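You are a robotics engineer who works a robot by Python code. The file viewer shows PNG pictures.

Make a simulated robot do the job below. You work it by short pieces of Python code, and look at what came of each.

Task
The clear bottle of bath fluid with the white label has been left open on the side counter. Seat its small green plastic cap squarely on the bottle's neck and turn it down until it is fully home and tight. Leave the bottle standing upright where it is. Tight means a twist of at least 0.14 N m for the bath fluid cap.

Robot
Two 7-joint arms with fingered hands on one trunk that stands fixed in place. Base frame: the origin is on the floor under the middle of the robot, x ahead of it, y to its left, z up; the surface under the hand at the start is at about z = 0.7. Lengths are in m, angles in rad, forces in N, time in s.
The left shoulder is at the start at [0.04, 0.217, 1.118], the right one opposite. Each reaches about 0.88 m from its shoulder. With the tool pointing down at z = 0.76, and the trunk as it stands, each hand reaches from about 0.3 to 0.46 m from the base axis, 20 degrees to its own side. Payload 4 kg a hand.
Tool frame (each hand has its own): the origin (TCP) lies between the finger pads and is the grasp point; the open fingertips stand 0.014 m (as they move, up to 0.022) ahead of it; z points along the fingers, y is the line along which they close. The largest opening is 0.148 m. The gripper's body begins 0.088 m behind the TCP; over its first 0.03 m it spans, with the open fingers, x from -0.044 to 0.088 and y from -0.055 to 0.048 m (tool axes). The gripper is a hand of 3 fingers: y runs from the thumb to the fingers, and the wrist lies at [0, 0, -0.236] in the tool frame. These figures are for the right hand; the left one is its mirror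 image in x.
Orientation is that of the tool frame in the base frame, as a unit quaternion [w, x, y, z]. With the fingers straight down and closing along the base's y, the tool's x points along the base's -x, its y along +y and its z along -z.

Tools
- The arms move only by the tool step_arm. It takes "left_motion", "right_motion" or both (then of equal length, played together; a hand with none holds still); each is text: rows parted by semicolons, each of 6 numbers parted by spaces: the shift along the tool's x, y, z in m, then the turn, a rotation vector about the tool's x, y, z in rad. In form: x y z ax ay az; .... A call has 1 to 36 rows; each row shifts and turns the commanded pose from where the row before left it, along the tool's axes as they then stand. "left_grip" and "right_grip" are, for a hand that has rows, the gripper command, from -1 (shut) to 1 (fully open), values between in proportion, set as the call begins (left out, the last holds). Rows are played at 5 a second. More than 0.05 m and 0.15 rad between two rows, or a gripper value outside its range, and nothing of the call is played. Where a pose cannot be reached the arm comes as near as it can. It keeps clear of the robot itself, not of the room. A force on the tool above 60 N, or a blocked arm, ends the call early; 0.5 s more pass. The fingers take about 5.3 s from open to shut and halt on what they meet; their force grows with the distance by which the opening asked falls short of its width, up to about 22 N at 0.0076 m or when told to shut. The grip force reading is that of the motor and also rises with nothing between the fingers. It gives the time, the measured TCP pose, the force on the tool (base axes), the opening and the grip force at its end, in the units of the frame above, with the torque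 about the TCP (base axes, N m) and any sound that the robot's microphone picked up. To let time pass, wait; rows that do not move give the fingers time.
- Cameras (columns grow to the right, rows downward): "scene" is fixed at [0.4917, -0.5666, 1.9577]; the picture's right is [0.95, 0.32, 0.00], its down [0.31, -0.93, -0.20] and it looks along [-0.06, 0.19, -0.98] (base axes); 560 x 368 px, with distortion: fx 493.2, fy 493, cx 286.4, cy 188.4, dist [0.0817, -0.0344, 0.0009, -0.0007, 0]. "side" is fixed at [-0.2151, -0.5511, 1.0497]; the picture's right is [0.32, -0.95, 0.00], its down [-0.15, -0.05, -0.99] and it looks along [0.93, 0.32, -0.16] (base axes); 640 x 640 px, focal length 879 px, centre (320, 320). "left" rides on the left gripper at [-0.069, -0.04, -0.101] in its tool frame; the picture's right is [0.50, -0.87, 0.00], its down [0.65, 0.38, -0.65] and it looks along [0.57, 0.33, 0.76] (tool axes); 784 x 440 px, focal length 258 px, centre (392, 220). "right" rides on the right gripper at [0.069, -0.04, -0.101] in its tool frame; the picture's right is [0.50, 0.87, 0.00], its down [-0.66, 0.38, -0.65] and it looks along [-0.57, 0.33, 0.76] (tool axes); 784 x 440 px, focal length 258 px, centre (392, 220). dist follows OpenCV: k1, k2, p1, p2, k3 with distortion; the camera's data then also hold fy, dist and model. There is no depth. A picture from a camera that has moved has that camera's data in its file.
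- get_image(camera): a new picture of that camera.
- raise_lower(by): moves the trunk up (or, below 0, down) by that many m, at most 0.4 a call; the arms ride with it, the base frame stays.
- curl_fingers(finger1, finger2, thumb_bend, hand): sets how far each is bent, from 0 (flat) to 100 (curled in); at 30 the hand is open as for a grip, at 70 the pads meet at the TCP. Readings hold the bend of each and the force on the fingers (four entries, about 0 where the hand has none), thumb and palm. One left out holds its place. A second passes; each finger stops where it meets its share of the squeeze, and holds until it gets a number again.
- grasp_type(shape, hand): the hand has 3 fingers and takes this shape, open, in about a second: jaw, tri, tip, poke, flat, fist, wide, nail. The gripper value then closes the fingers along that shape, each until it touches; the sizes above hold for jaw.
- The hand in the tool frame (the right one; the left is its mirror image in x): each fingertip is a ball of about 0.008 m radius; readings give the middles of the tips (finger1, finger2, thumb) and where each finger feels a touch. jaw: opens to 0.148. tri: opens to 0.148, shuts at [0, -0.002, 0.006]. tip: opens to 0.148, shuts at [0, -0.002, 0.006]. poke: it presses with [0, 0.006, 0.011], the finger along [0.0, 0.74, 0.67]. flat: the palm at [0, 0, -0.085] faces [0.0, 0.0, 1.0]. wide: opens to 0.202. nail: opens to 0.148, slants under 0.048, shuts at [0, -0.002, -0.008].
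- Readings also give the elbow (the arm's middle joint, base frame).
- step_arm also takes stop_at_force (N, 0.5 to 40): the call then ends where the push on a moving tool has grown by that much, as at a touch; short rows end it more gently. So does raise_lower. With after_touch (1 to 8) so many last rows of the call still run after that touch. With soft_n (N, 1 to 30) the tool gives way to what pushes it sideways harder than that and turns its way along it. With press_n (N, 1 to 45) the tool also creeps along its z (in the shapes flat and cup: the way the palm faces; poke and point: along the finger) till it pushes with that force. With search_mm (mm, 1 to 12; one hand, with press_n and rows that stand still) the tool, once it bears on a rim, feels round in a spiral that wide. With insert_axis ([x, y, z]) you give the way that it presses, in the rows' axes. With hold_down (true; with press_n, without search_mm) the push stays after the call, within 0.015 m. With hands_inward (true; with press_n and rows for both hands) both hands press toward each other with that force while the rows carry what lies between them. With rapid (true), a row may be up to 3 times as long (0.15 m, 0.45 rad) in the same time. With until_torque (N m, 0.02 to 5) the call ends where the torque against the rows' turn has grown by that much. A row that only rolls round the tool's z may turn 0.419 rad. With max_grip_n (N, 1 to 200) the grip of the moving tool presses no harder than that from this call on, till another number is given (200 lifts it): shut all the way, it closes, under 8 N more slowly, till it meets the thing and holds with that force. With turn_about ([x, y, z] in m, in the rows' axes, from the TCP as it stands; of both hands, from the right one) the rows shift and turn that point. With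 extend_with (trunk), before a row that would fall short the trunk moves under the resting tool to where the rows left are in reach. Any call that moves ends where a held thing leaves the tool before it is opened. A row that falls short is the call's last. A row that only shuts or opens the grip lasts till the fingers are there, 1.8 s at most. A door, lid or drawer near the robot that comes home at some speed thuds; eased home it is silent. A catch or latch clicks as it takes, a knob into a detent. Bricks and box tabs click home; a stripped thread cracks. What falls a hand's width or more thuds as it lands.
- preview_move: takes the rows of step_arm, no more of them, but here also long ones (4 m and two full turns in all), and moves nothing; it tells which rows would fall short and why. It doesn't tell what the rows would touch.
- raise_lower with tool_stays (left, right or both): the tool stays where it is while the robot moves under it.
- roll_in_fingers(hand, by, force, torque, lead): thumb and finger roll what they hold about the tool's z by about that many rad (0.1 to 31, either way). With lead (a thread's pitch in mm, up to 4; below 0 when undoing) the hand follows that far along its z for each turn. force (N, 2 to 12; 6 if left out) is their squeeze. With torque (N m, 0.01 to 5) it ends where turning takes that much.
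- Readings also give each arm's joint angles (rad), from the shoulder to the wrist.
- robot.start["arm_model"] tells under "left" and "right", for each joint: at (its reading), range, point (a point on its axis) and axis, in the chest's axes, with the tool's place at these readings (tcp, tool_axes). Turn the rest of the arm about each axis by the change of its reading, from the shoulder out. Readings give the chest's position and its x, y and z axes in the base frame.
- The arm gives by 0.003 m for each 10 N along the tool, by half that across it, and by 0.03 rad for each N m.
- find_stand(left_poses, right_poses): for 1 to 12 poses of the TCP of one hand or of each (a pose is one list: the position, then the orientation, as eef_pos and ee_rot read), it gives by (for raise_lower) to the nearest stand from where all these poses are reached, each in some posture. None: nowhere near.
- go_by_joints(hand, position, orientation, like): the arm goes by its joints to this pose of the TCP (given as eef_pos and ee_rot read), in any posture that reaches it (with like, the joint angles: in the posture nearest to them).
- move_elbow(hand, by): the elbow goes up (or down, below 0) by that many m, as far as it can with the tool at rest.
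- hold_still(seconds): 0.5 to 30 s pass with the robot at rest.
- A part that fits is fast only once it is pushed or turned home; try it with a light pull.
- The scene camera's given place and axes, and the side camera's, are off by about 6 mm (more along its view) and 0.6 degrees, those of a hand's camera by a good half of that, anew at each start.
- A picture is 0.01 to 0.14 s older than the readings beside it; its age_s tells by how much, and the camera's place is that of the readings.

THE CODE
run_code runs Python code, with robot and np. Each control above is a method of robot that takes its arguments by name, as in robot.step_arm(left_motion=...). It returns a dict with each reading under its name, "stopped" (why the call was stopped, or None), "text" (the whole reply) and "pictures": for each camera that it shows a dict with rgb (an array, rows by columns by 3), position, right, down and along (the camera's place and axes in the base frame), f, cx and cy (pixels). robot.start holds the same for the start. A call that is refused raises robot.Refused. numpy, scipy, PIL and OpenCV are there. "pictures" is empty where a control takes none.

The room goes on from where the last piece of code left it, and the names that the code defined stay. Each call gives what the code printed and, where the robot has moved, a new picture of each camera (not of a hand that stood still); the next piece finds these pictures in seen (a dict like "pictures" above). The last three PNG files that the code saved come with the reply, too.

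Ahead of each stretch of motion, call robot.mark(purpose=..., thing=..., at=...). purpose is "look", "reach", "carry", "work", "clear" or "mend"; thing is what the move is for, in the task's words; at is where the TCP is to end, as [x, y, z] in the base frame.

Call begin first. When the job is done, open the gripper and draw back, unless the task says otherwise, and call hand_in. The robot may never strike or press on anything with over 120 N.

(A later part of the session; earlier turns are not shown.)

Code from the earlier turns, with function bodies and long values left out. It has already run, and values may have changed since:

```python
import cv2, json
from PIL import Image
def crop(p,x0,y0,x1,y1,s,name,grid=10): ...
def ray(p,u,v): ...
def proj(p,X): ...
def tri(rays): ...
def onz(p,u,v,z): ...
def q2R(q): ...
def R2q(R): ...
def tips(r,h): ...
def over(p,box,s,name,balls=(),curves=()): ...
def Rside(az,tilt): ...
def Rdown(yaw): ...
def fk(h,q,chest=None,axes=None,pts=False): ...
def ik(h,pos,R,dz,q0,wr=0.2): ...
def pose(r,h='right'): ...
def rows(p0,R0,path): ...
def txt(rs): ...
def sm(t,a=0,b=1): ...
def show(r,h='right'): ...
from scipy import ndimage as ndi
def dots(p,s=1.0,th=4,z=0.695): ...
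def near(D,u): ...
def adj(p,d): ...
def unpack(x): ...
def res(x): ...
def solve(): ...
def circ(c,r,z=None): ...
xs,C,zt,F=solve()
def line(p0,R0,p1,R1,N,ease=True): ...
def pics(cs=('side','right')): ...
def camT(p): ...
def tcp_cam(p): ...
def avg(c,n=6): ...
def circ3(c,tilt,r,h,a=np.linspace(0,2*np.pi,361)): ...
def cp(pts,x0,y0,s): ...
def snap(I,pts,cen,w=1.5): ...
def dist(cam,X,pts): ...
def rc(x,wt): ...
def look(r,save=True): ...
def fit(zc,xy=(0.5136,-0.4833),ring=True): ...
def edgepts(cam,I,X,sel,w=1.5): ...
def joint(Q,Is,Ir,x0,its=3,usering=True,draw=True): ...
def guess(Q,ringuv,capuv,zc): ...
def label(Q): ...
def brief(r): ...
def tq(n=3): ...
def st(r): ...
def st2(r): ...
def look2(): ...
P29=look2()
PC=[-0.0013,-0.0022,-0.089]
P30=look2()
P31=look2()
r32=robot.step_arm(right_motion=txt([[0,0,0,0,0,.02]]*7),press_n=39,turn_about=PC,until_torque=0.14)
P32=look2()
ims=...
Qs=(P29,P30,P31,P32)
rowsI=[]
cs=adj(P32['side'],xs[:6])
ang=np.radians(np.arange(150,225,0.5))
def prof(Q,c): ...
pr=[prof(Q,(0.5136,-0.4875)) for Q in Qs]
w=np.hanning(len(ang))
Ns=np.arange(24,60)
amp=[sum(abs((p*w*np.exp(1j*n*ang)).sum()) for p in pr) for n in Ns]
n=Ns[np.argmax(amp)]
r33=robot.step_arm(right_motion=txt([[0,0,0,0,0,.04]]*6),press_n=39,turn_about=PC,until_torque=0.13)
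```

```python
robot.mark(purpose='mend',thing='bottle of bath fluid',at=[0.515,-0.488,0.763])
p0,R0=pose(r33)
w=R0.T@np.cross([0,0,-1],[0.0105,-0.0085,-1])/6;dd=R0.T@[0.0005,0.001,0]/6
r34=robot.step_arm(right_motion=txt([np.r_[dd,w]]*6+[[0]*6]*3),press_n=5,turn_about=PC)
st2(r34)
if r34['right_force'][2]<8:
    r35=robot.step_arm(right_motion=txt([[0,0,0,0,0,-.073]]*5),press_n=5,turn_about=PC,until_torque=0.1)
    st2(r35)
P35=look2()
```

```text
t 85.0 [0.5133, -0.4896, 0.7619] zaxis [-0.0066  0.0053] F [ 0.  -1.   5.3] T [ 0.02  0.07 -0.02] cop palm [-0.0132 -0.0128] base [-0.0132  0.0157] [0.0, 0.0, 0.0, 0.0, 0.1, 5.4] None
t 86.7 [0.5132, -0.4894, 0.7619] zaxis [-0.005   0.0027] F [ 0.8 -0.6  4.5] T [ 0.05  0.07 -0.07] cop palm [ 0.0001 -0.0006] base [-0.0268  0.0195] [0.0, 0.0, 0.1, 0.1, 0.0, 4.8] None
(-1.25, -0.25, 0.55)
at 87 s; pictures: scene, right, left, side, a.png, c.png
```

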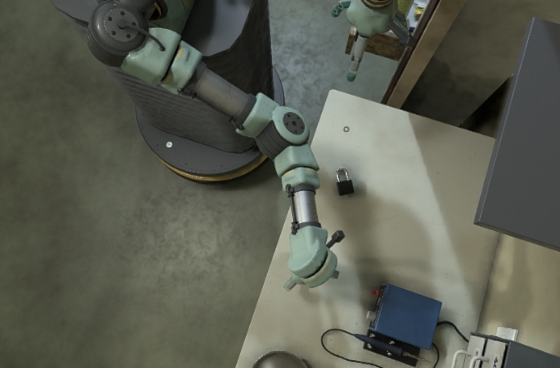

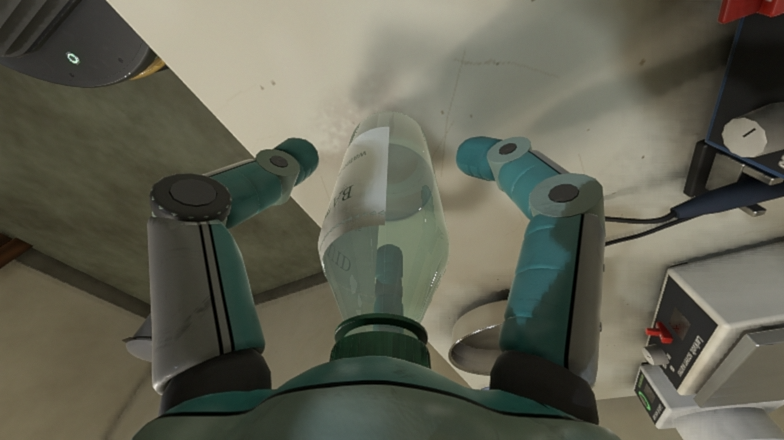

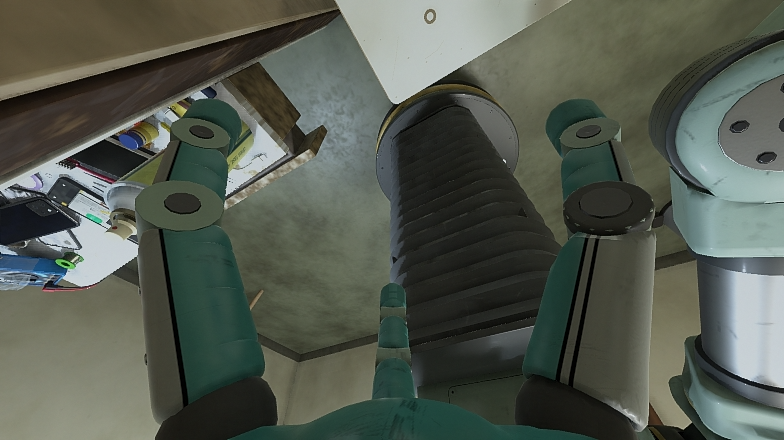

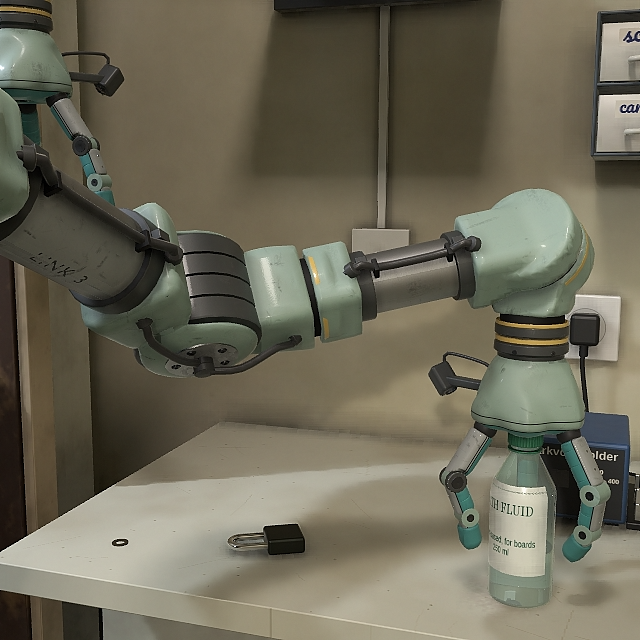

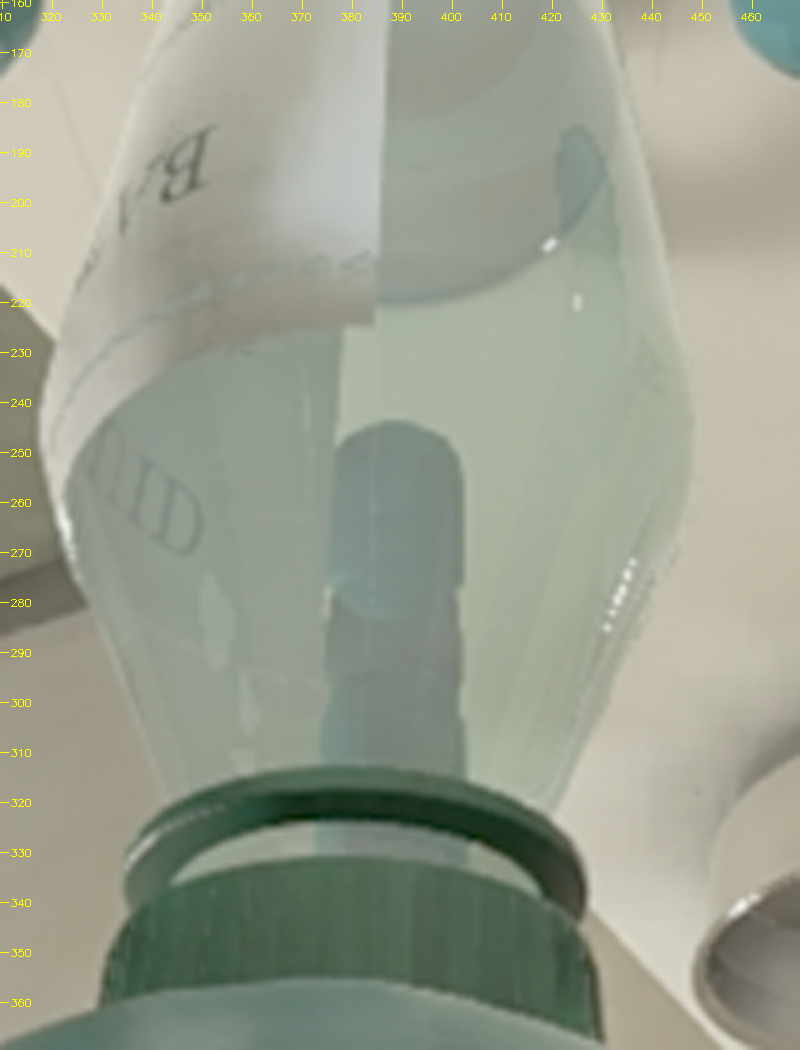

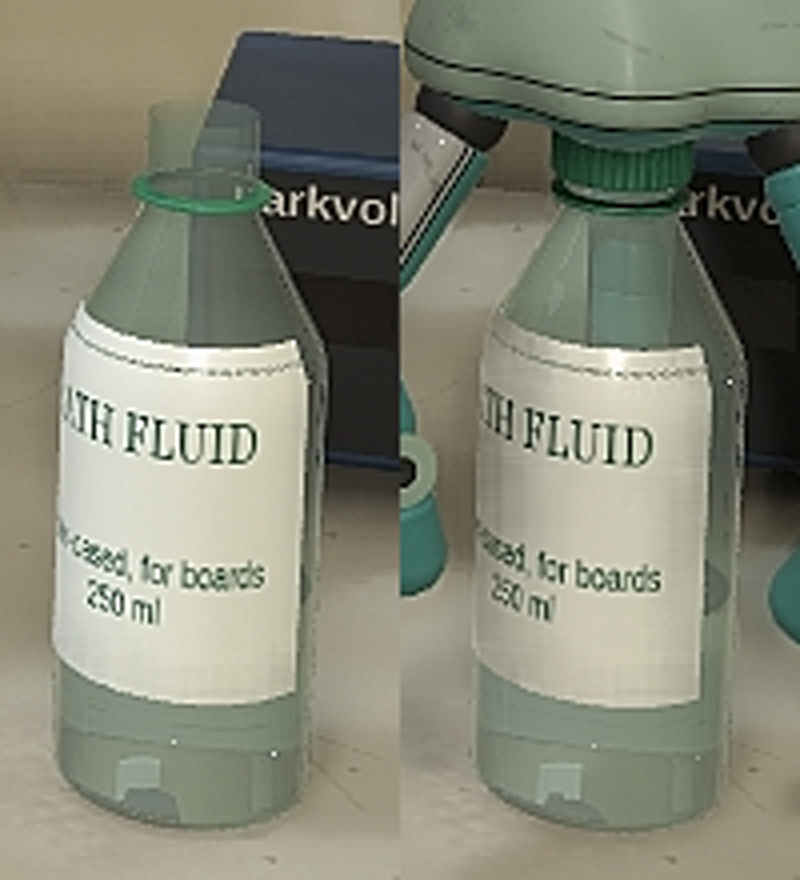

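```python
p0,R0=pose(r35)
tg=np.array([0.47,-0.488,0.94]);N=18
path=[(np.r_[p0[:2]+(tg-p0)[:2]*sm(t,.62,1),p0[2]+(tg-p0)[2]*sm(t)],R0) for t in np.arange(1,N+1)/N]
m=txt(rows(p0,R0,path));pv=robot.preview_move(right_motion=m)['text'];print(pv)
if pv.startswith('every'):
    robot.mark(purpose='clear',thing='bottle of bath fluid',at=tg.tolist())
    r36=robot.step_arm(right_motion=m,right_grip=1);show(r36)
    P36=look(r36);print(label(P36))
    crop(P36['right'],300,80,460,260,5,'b.png')
```

```text
every row is in reach
right fingertips at the last pose, as now bent (base frame): [[0.517, -0.485, 0.932], [0.45, -0.528, 0.932], [0.446, -0.448, 0.933]]
time_s: 90.6
right_eef_pos: [0.4723, -0.4857, 0.9373]
right_ee_rot: [-0.002, 0.959, 0.285, -0.002]
right_force: [0.5, 0.1, -0.3]
right_ft_torque: [0.0, -0.01, 0.01]
right_opening: 0.1473
right_grasp_force: 0.0
right_shape: jaw
right_bend: [30.0, 30.0, 30.0]
right_finger forces: [0.0, 0.0, 0.0, 0.1, 0.1, 0.1]
right_fingertips: [[0.0716, 0.0413, 0.0062], [-0.0709, 0.0406, 0.0062], [0.0001, -0.0828, 0.0055]]
right_joint angles: [1.506, -0.058, 1.283, 1.531, 0.77, 2.356, 1.803]
right_elbow: [0.4087, -0.2232, 1.1043]
right joints allow a turn about the tool's z of: [1.571, -5.934]
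trunk travel left (down, up): [-0.288, 0.217]
chest position: [0.0055, -0.0013, 1.1181]
chest axes: [[1.0, 0.0, -0.005], [0.0, 1.0, 0.0011], [0.005, -0.0011, 1.0]]
[ 0.4717 -0.4866  0.9384]
(-1.0, -0.25, 0.68)
at 91 s; pictures: scene, right, side, a.png, c.png, b.png
```

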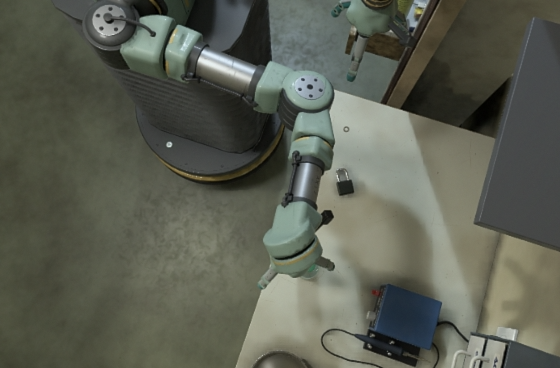

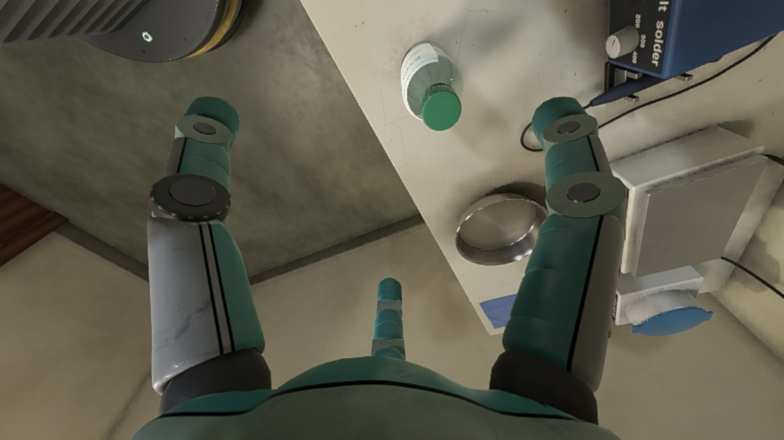

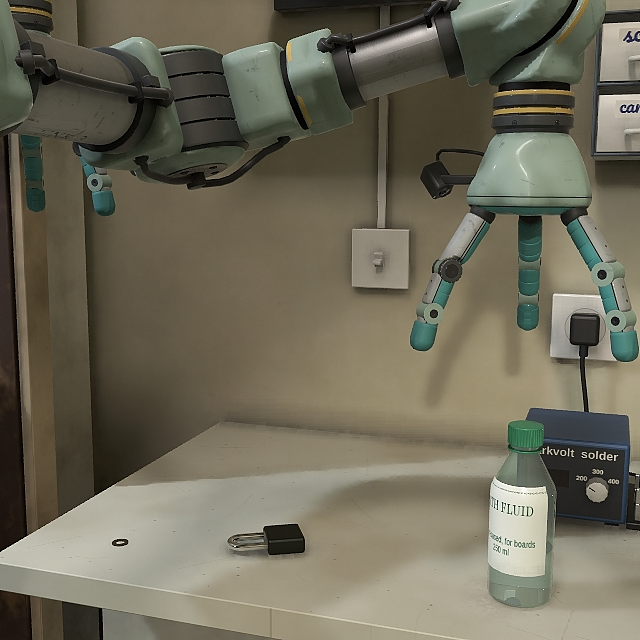

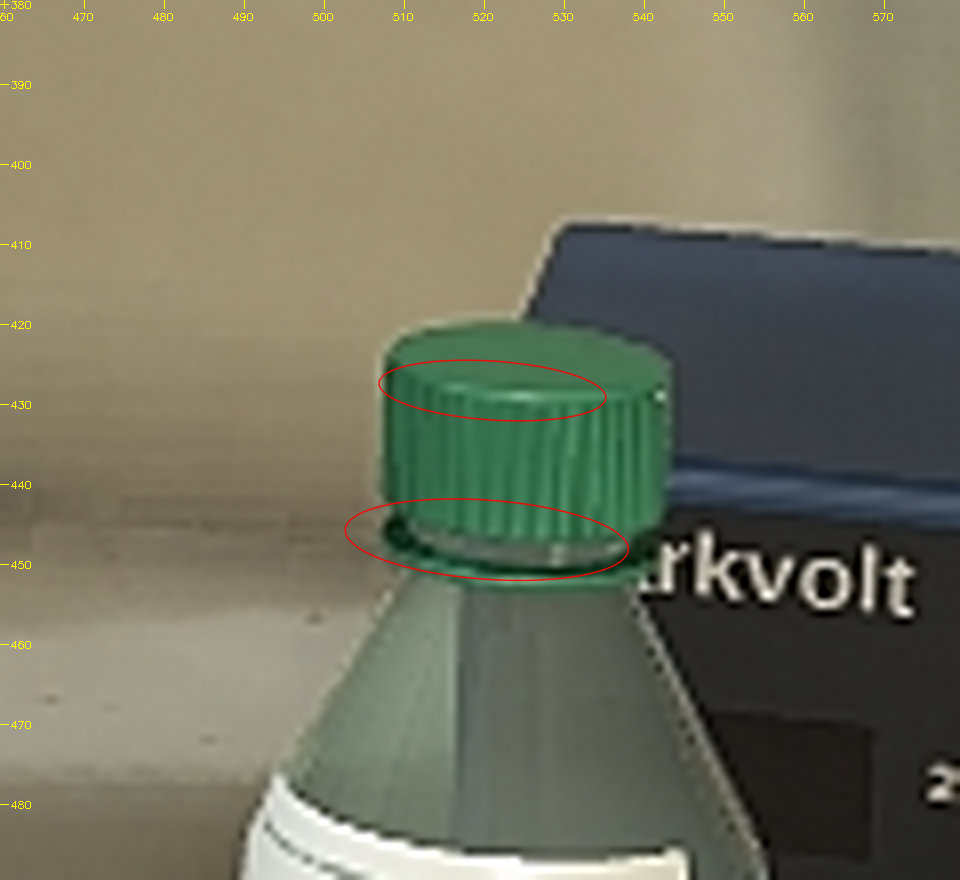

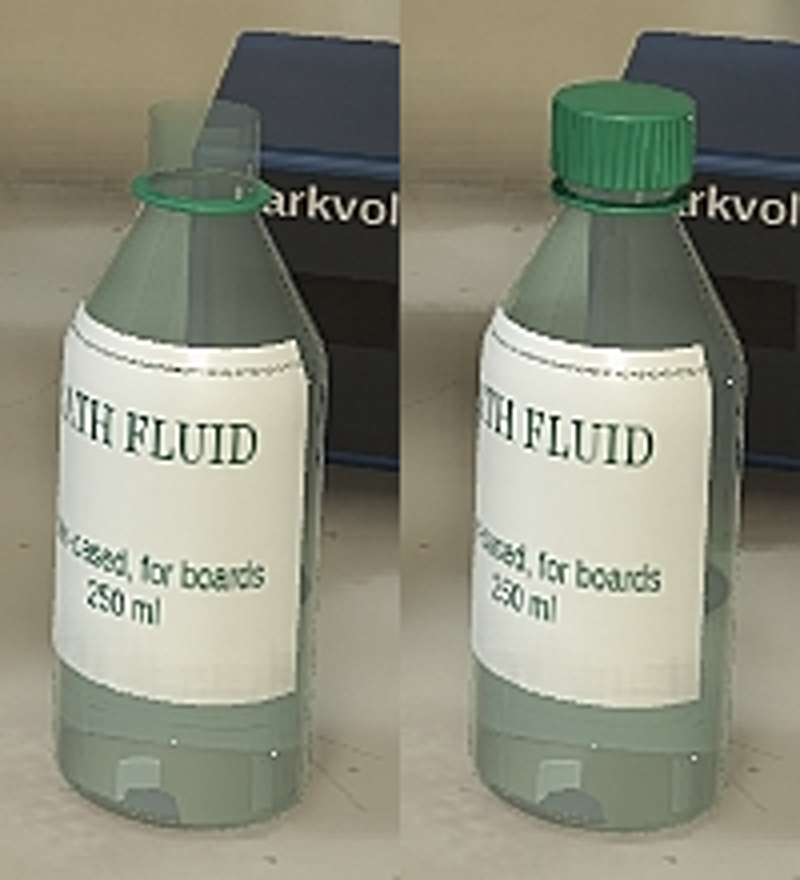

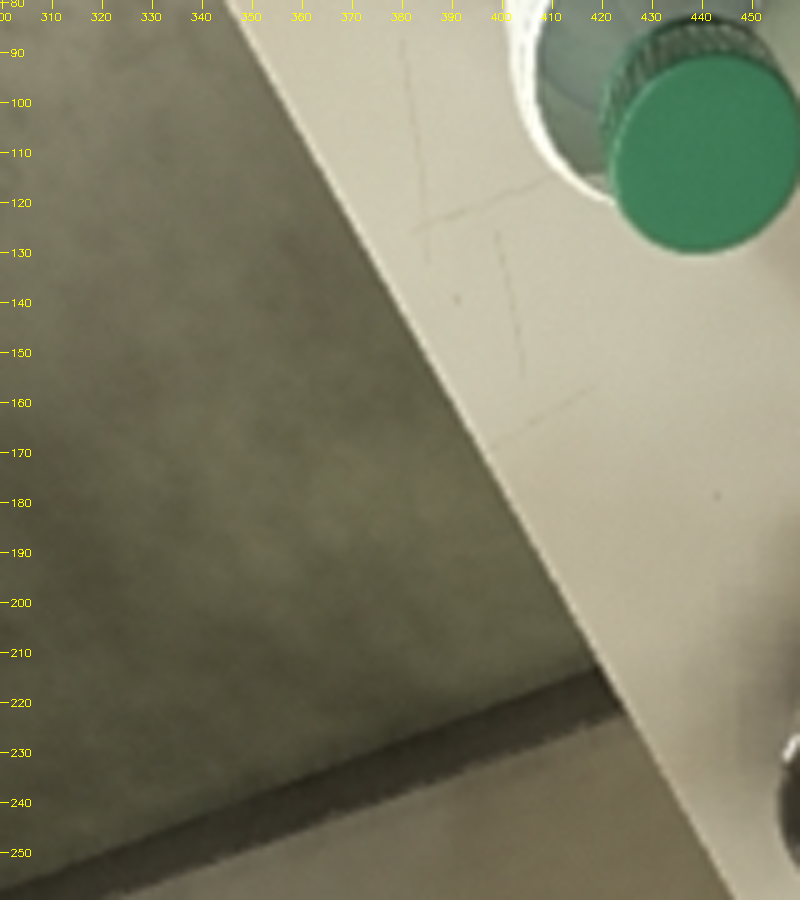

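Request:
hand_in()

```text
Handed in.
```

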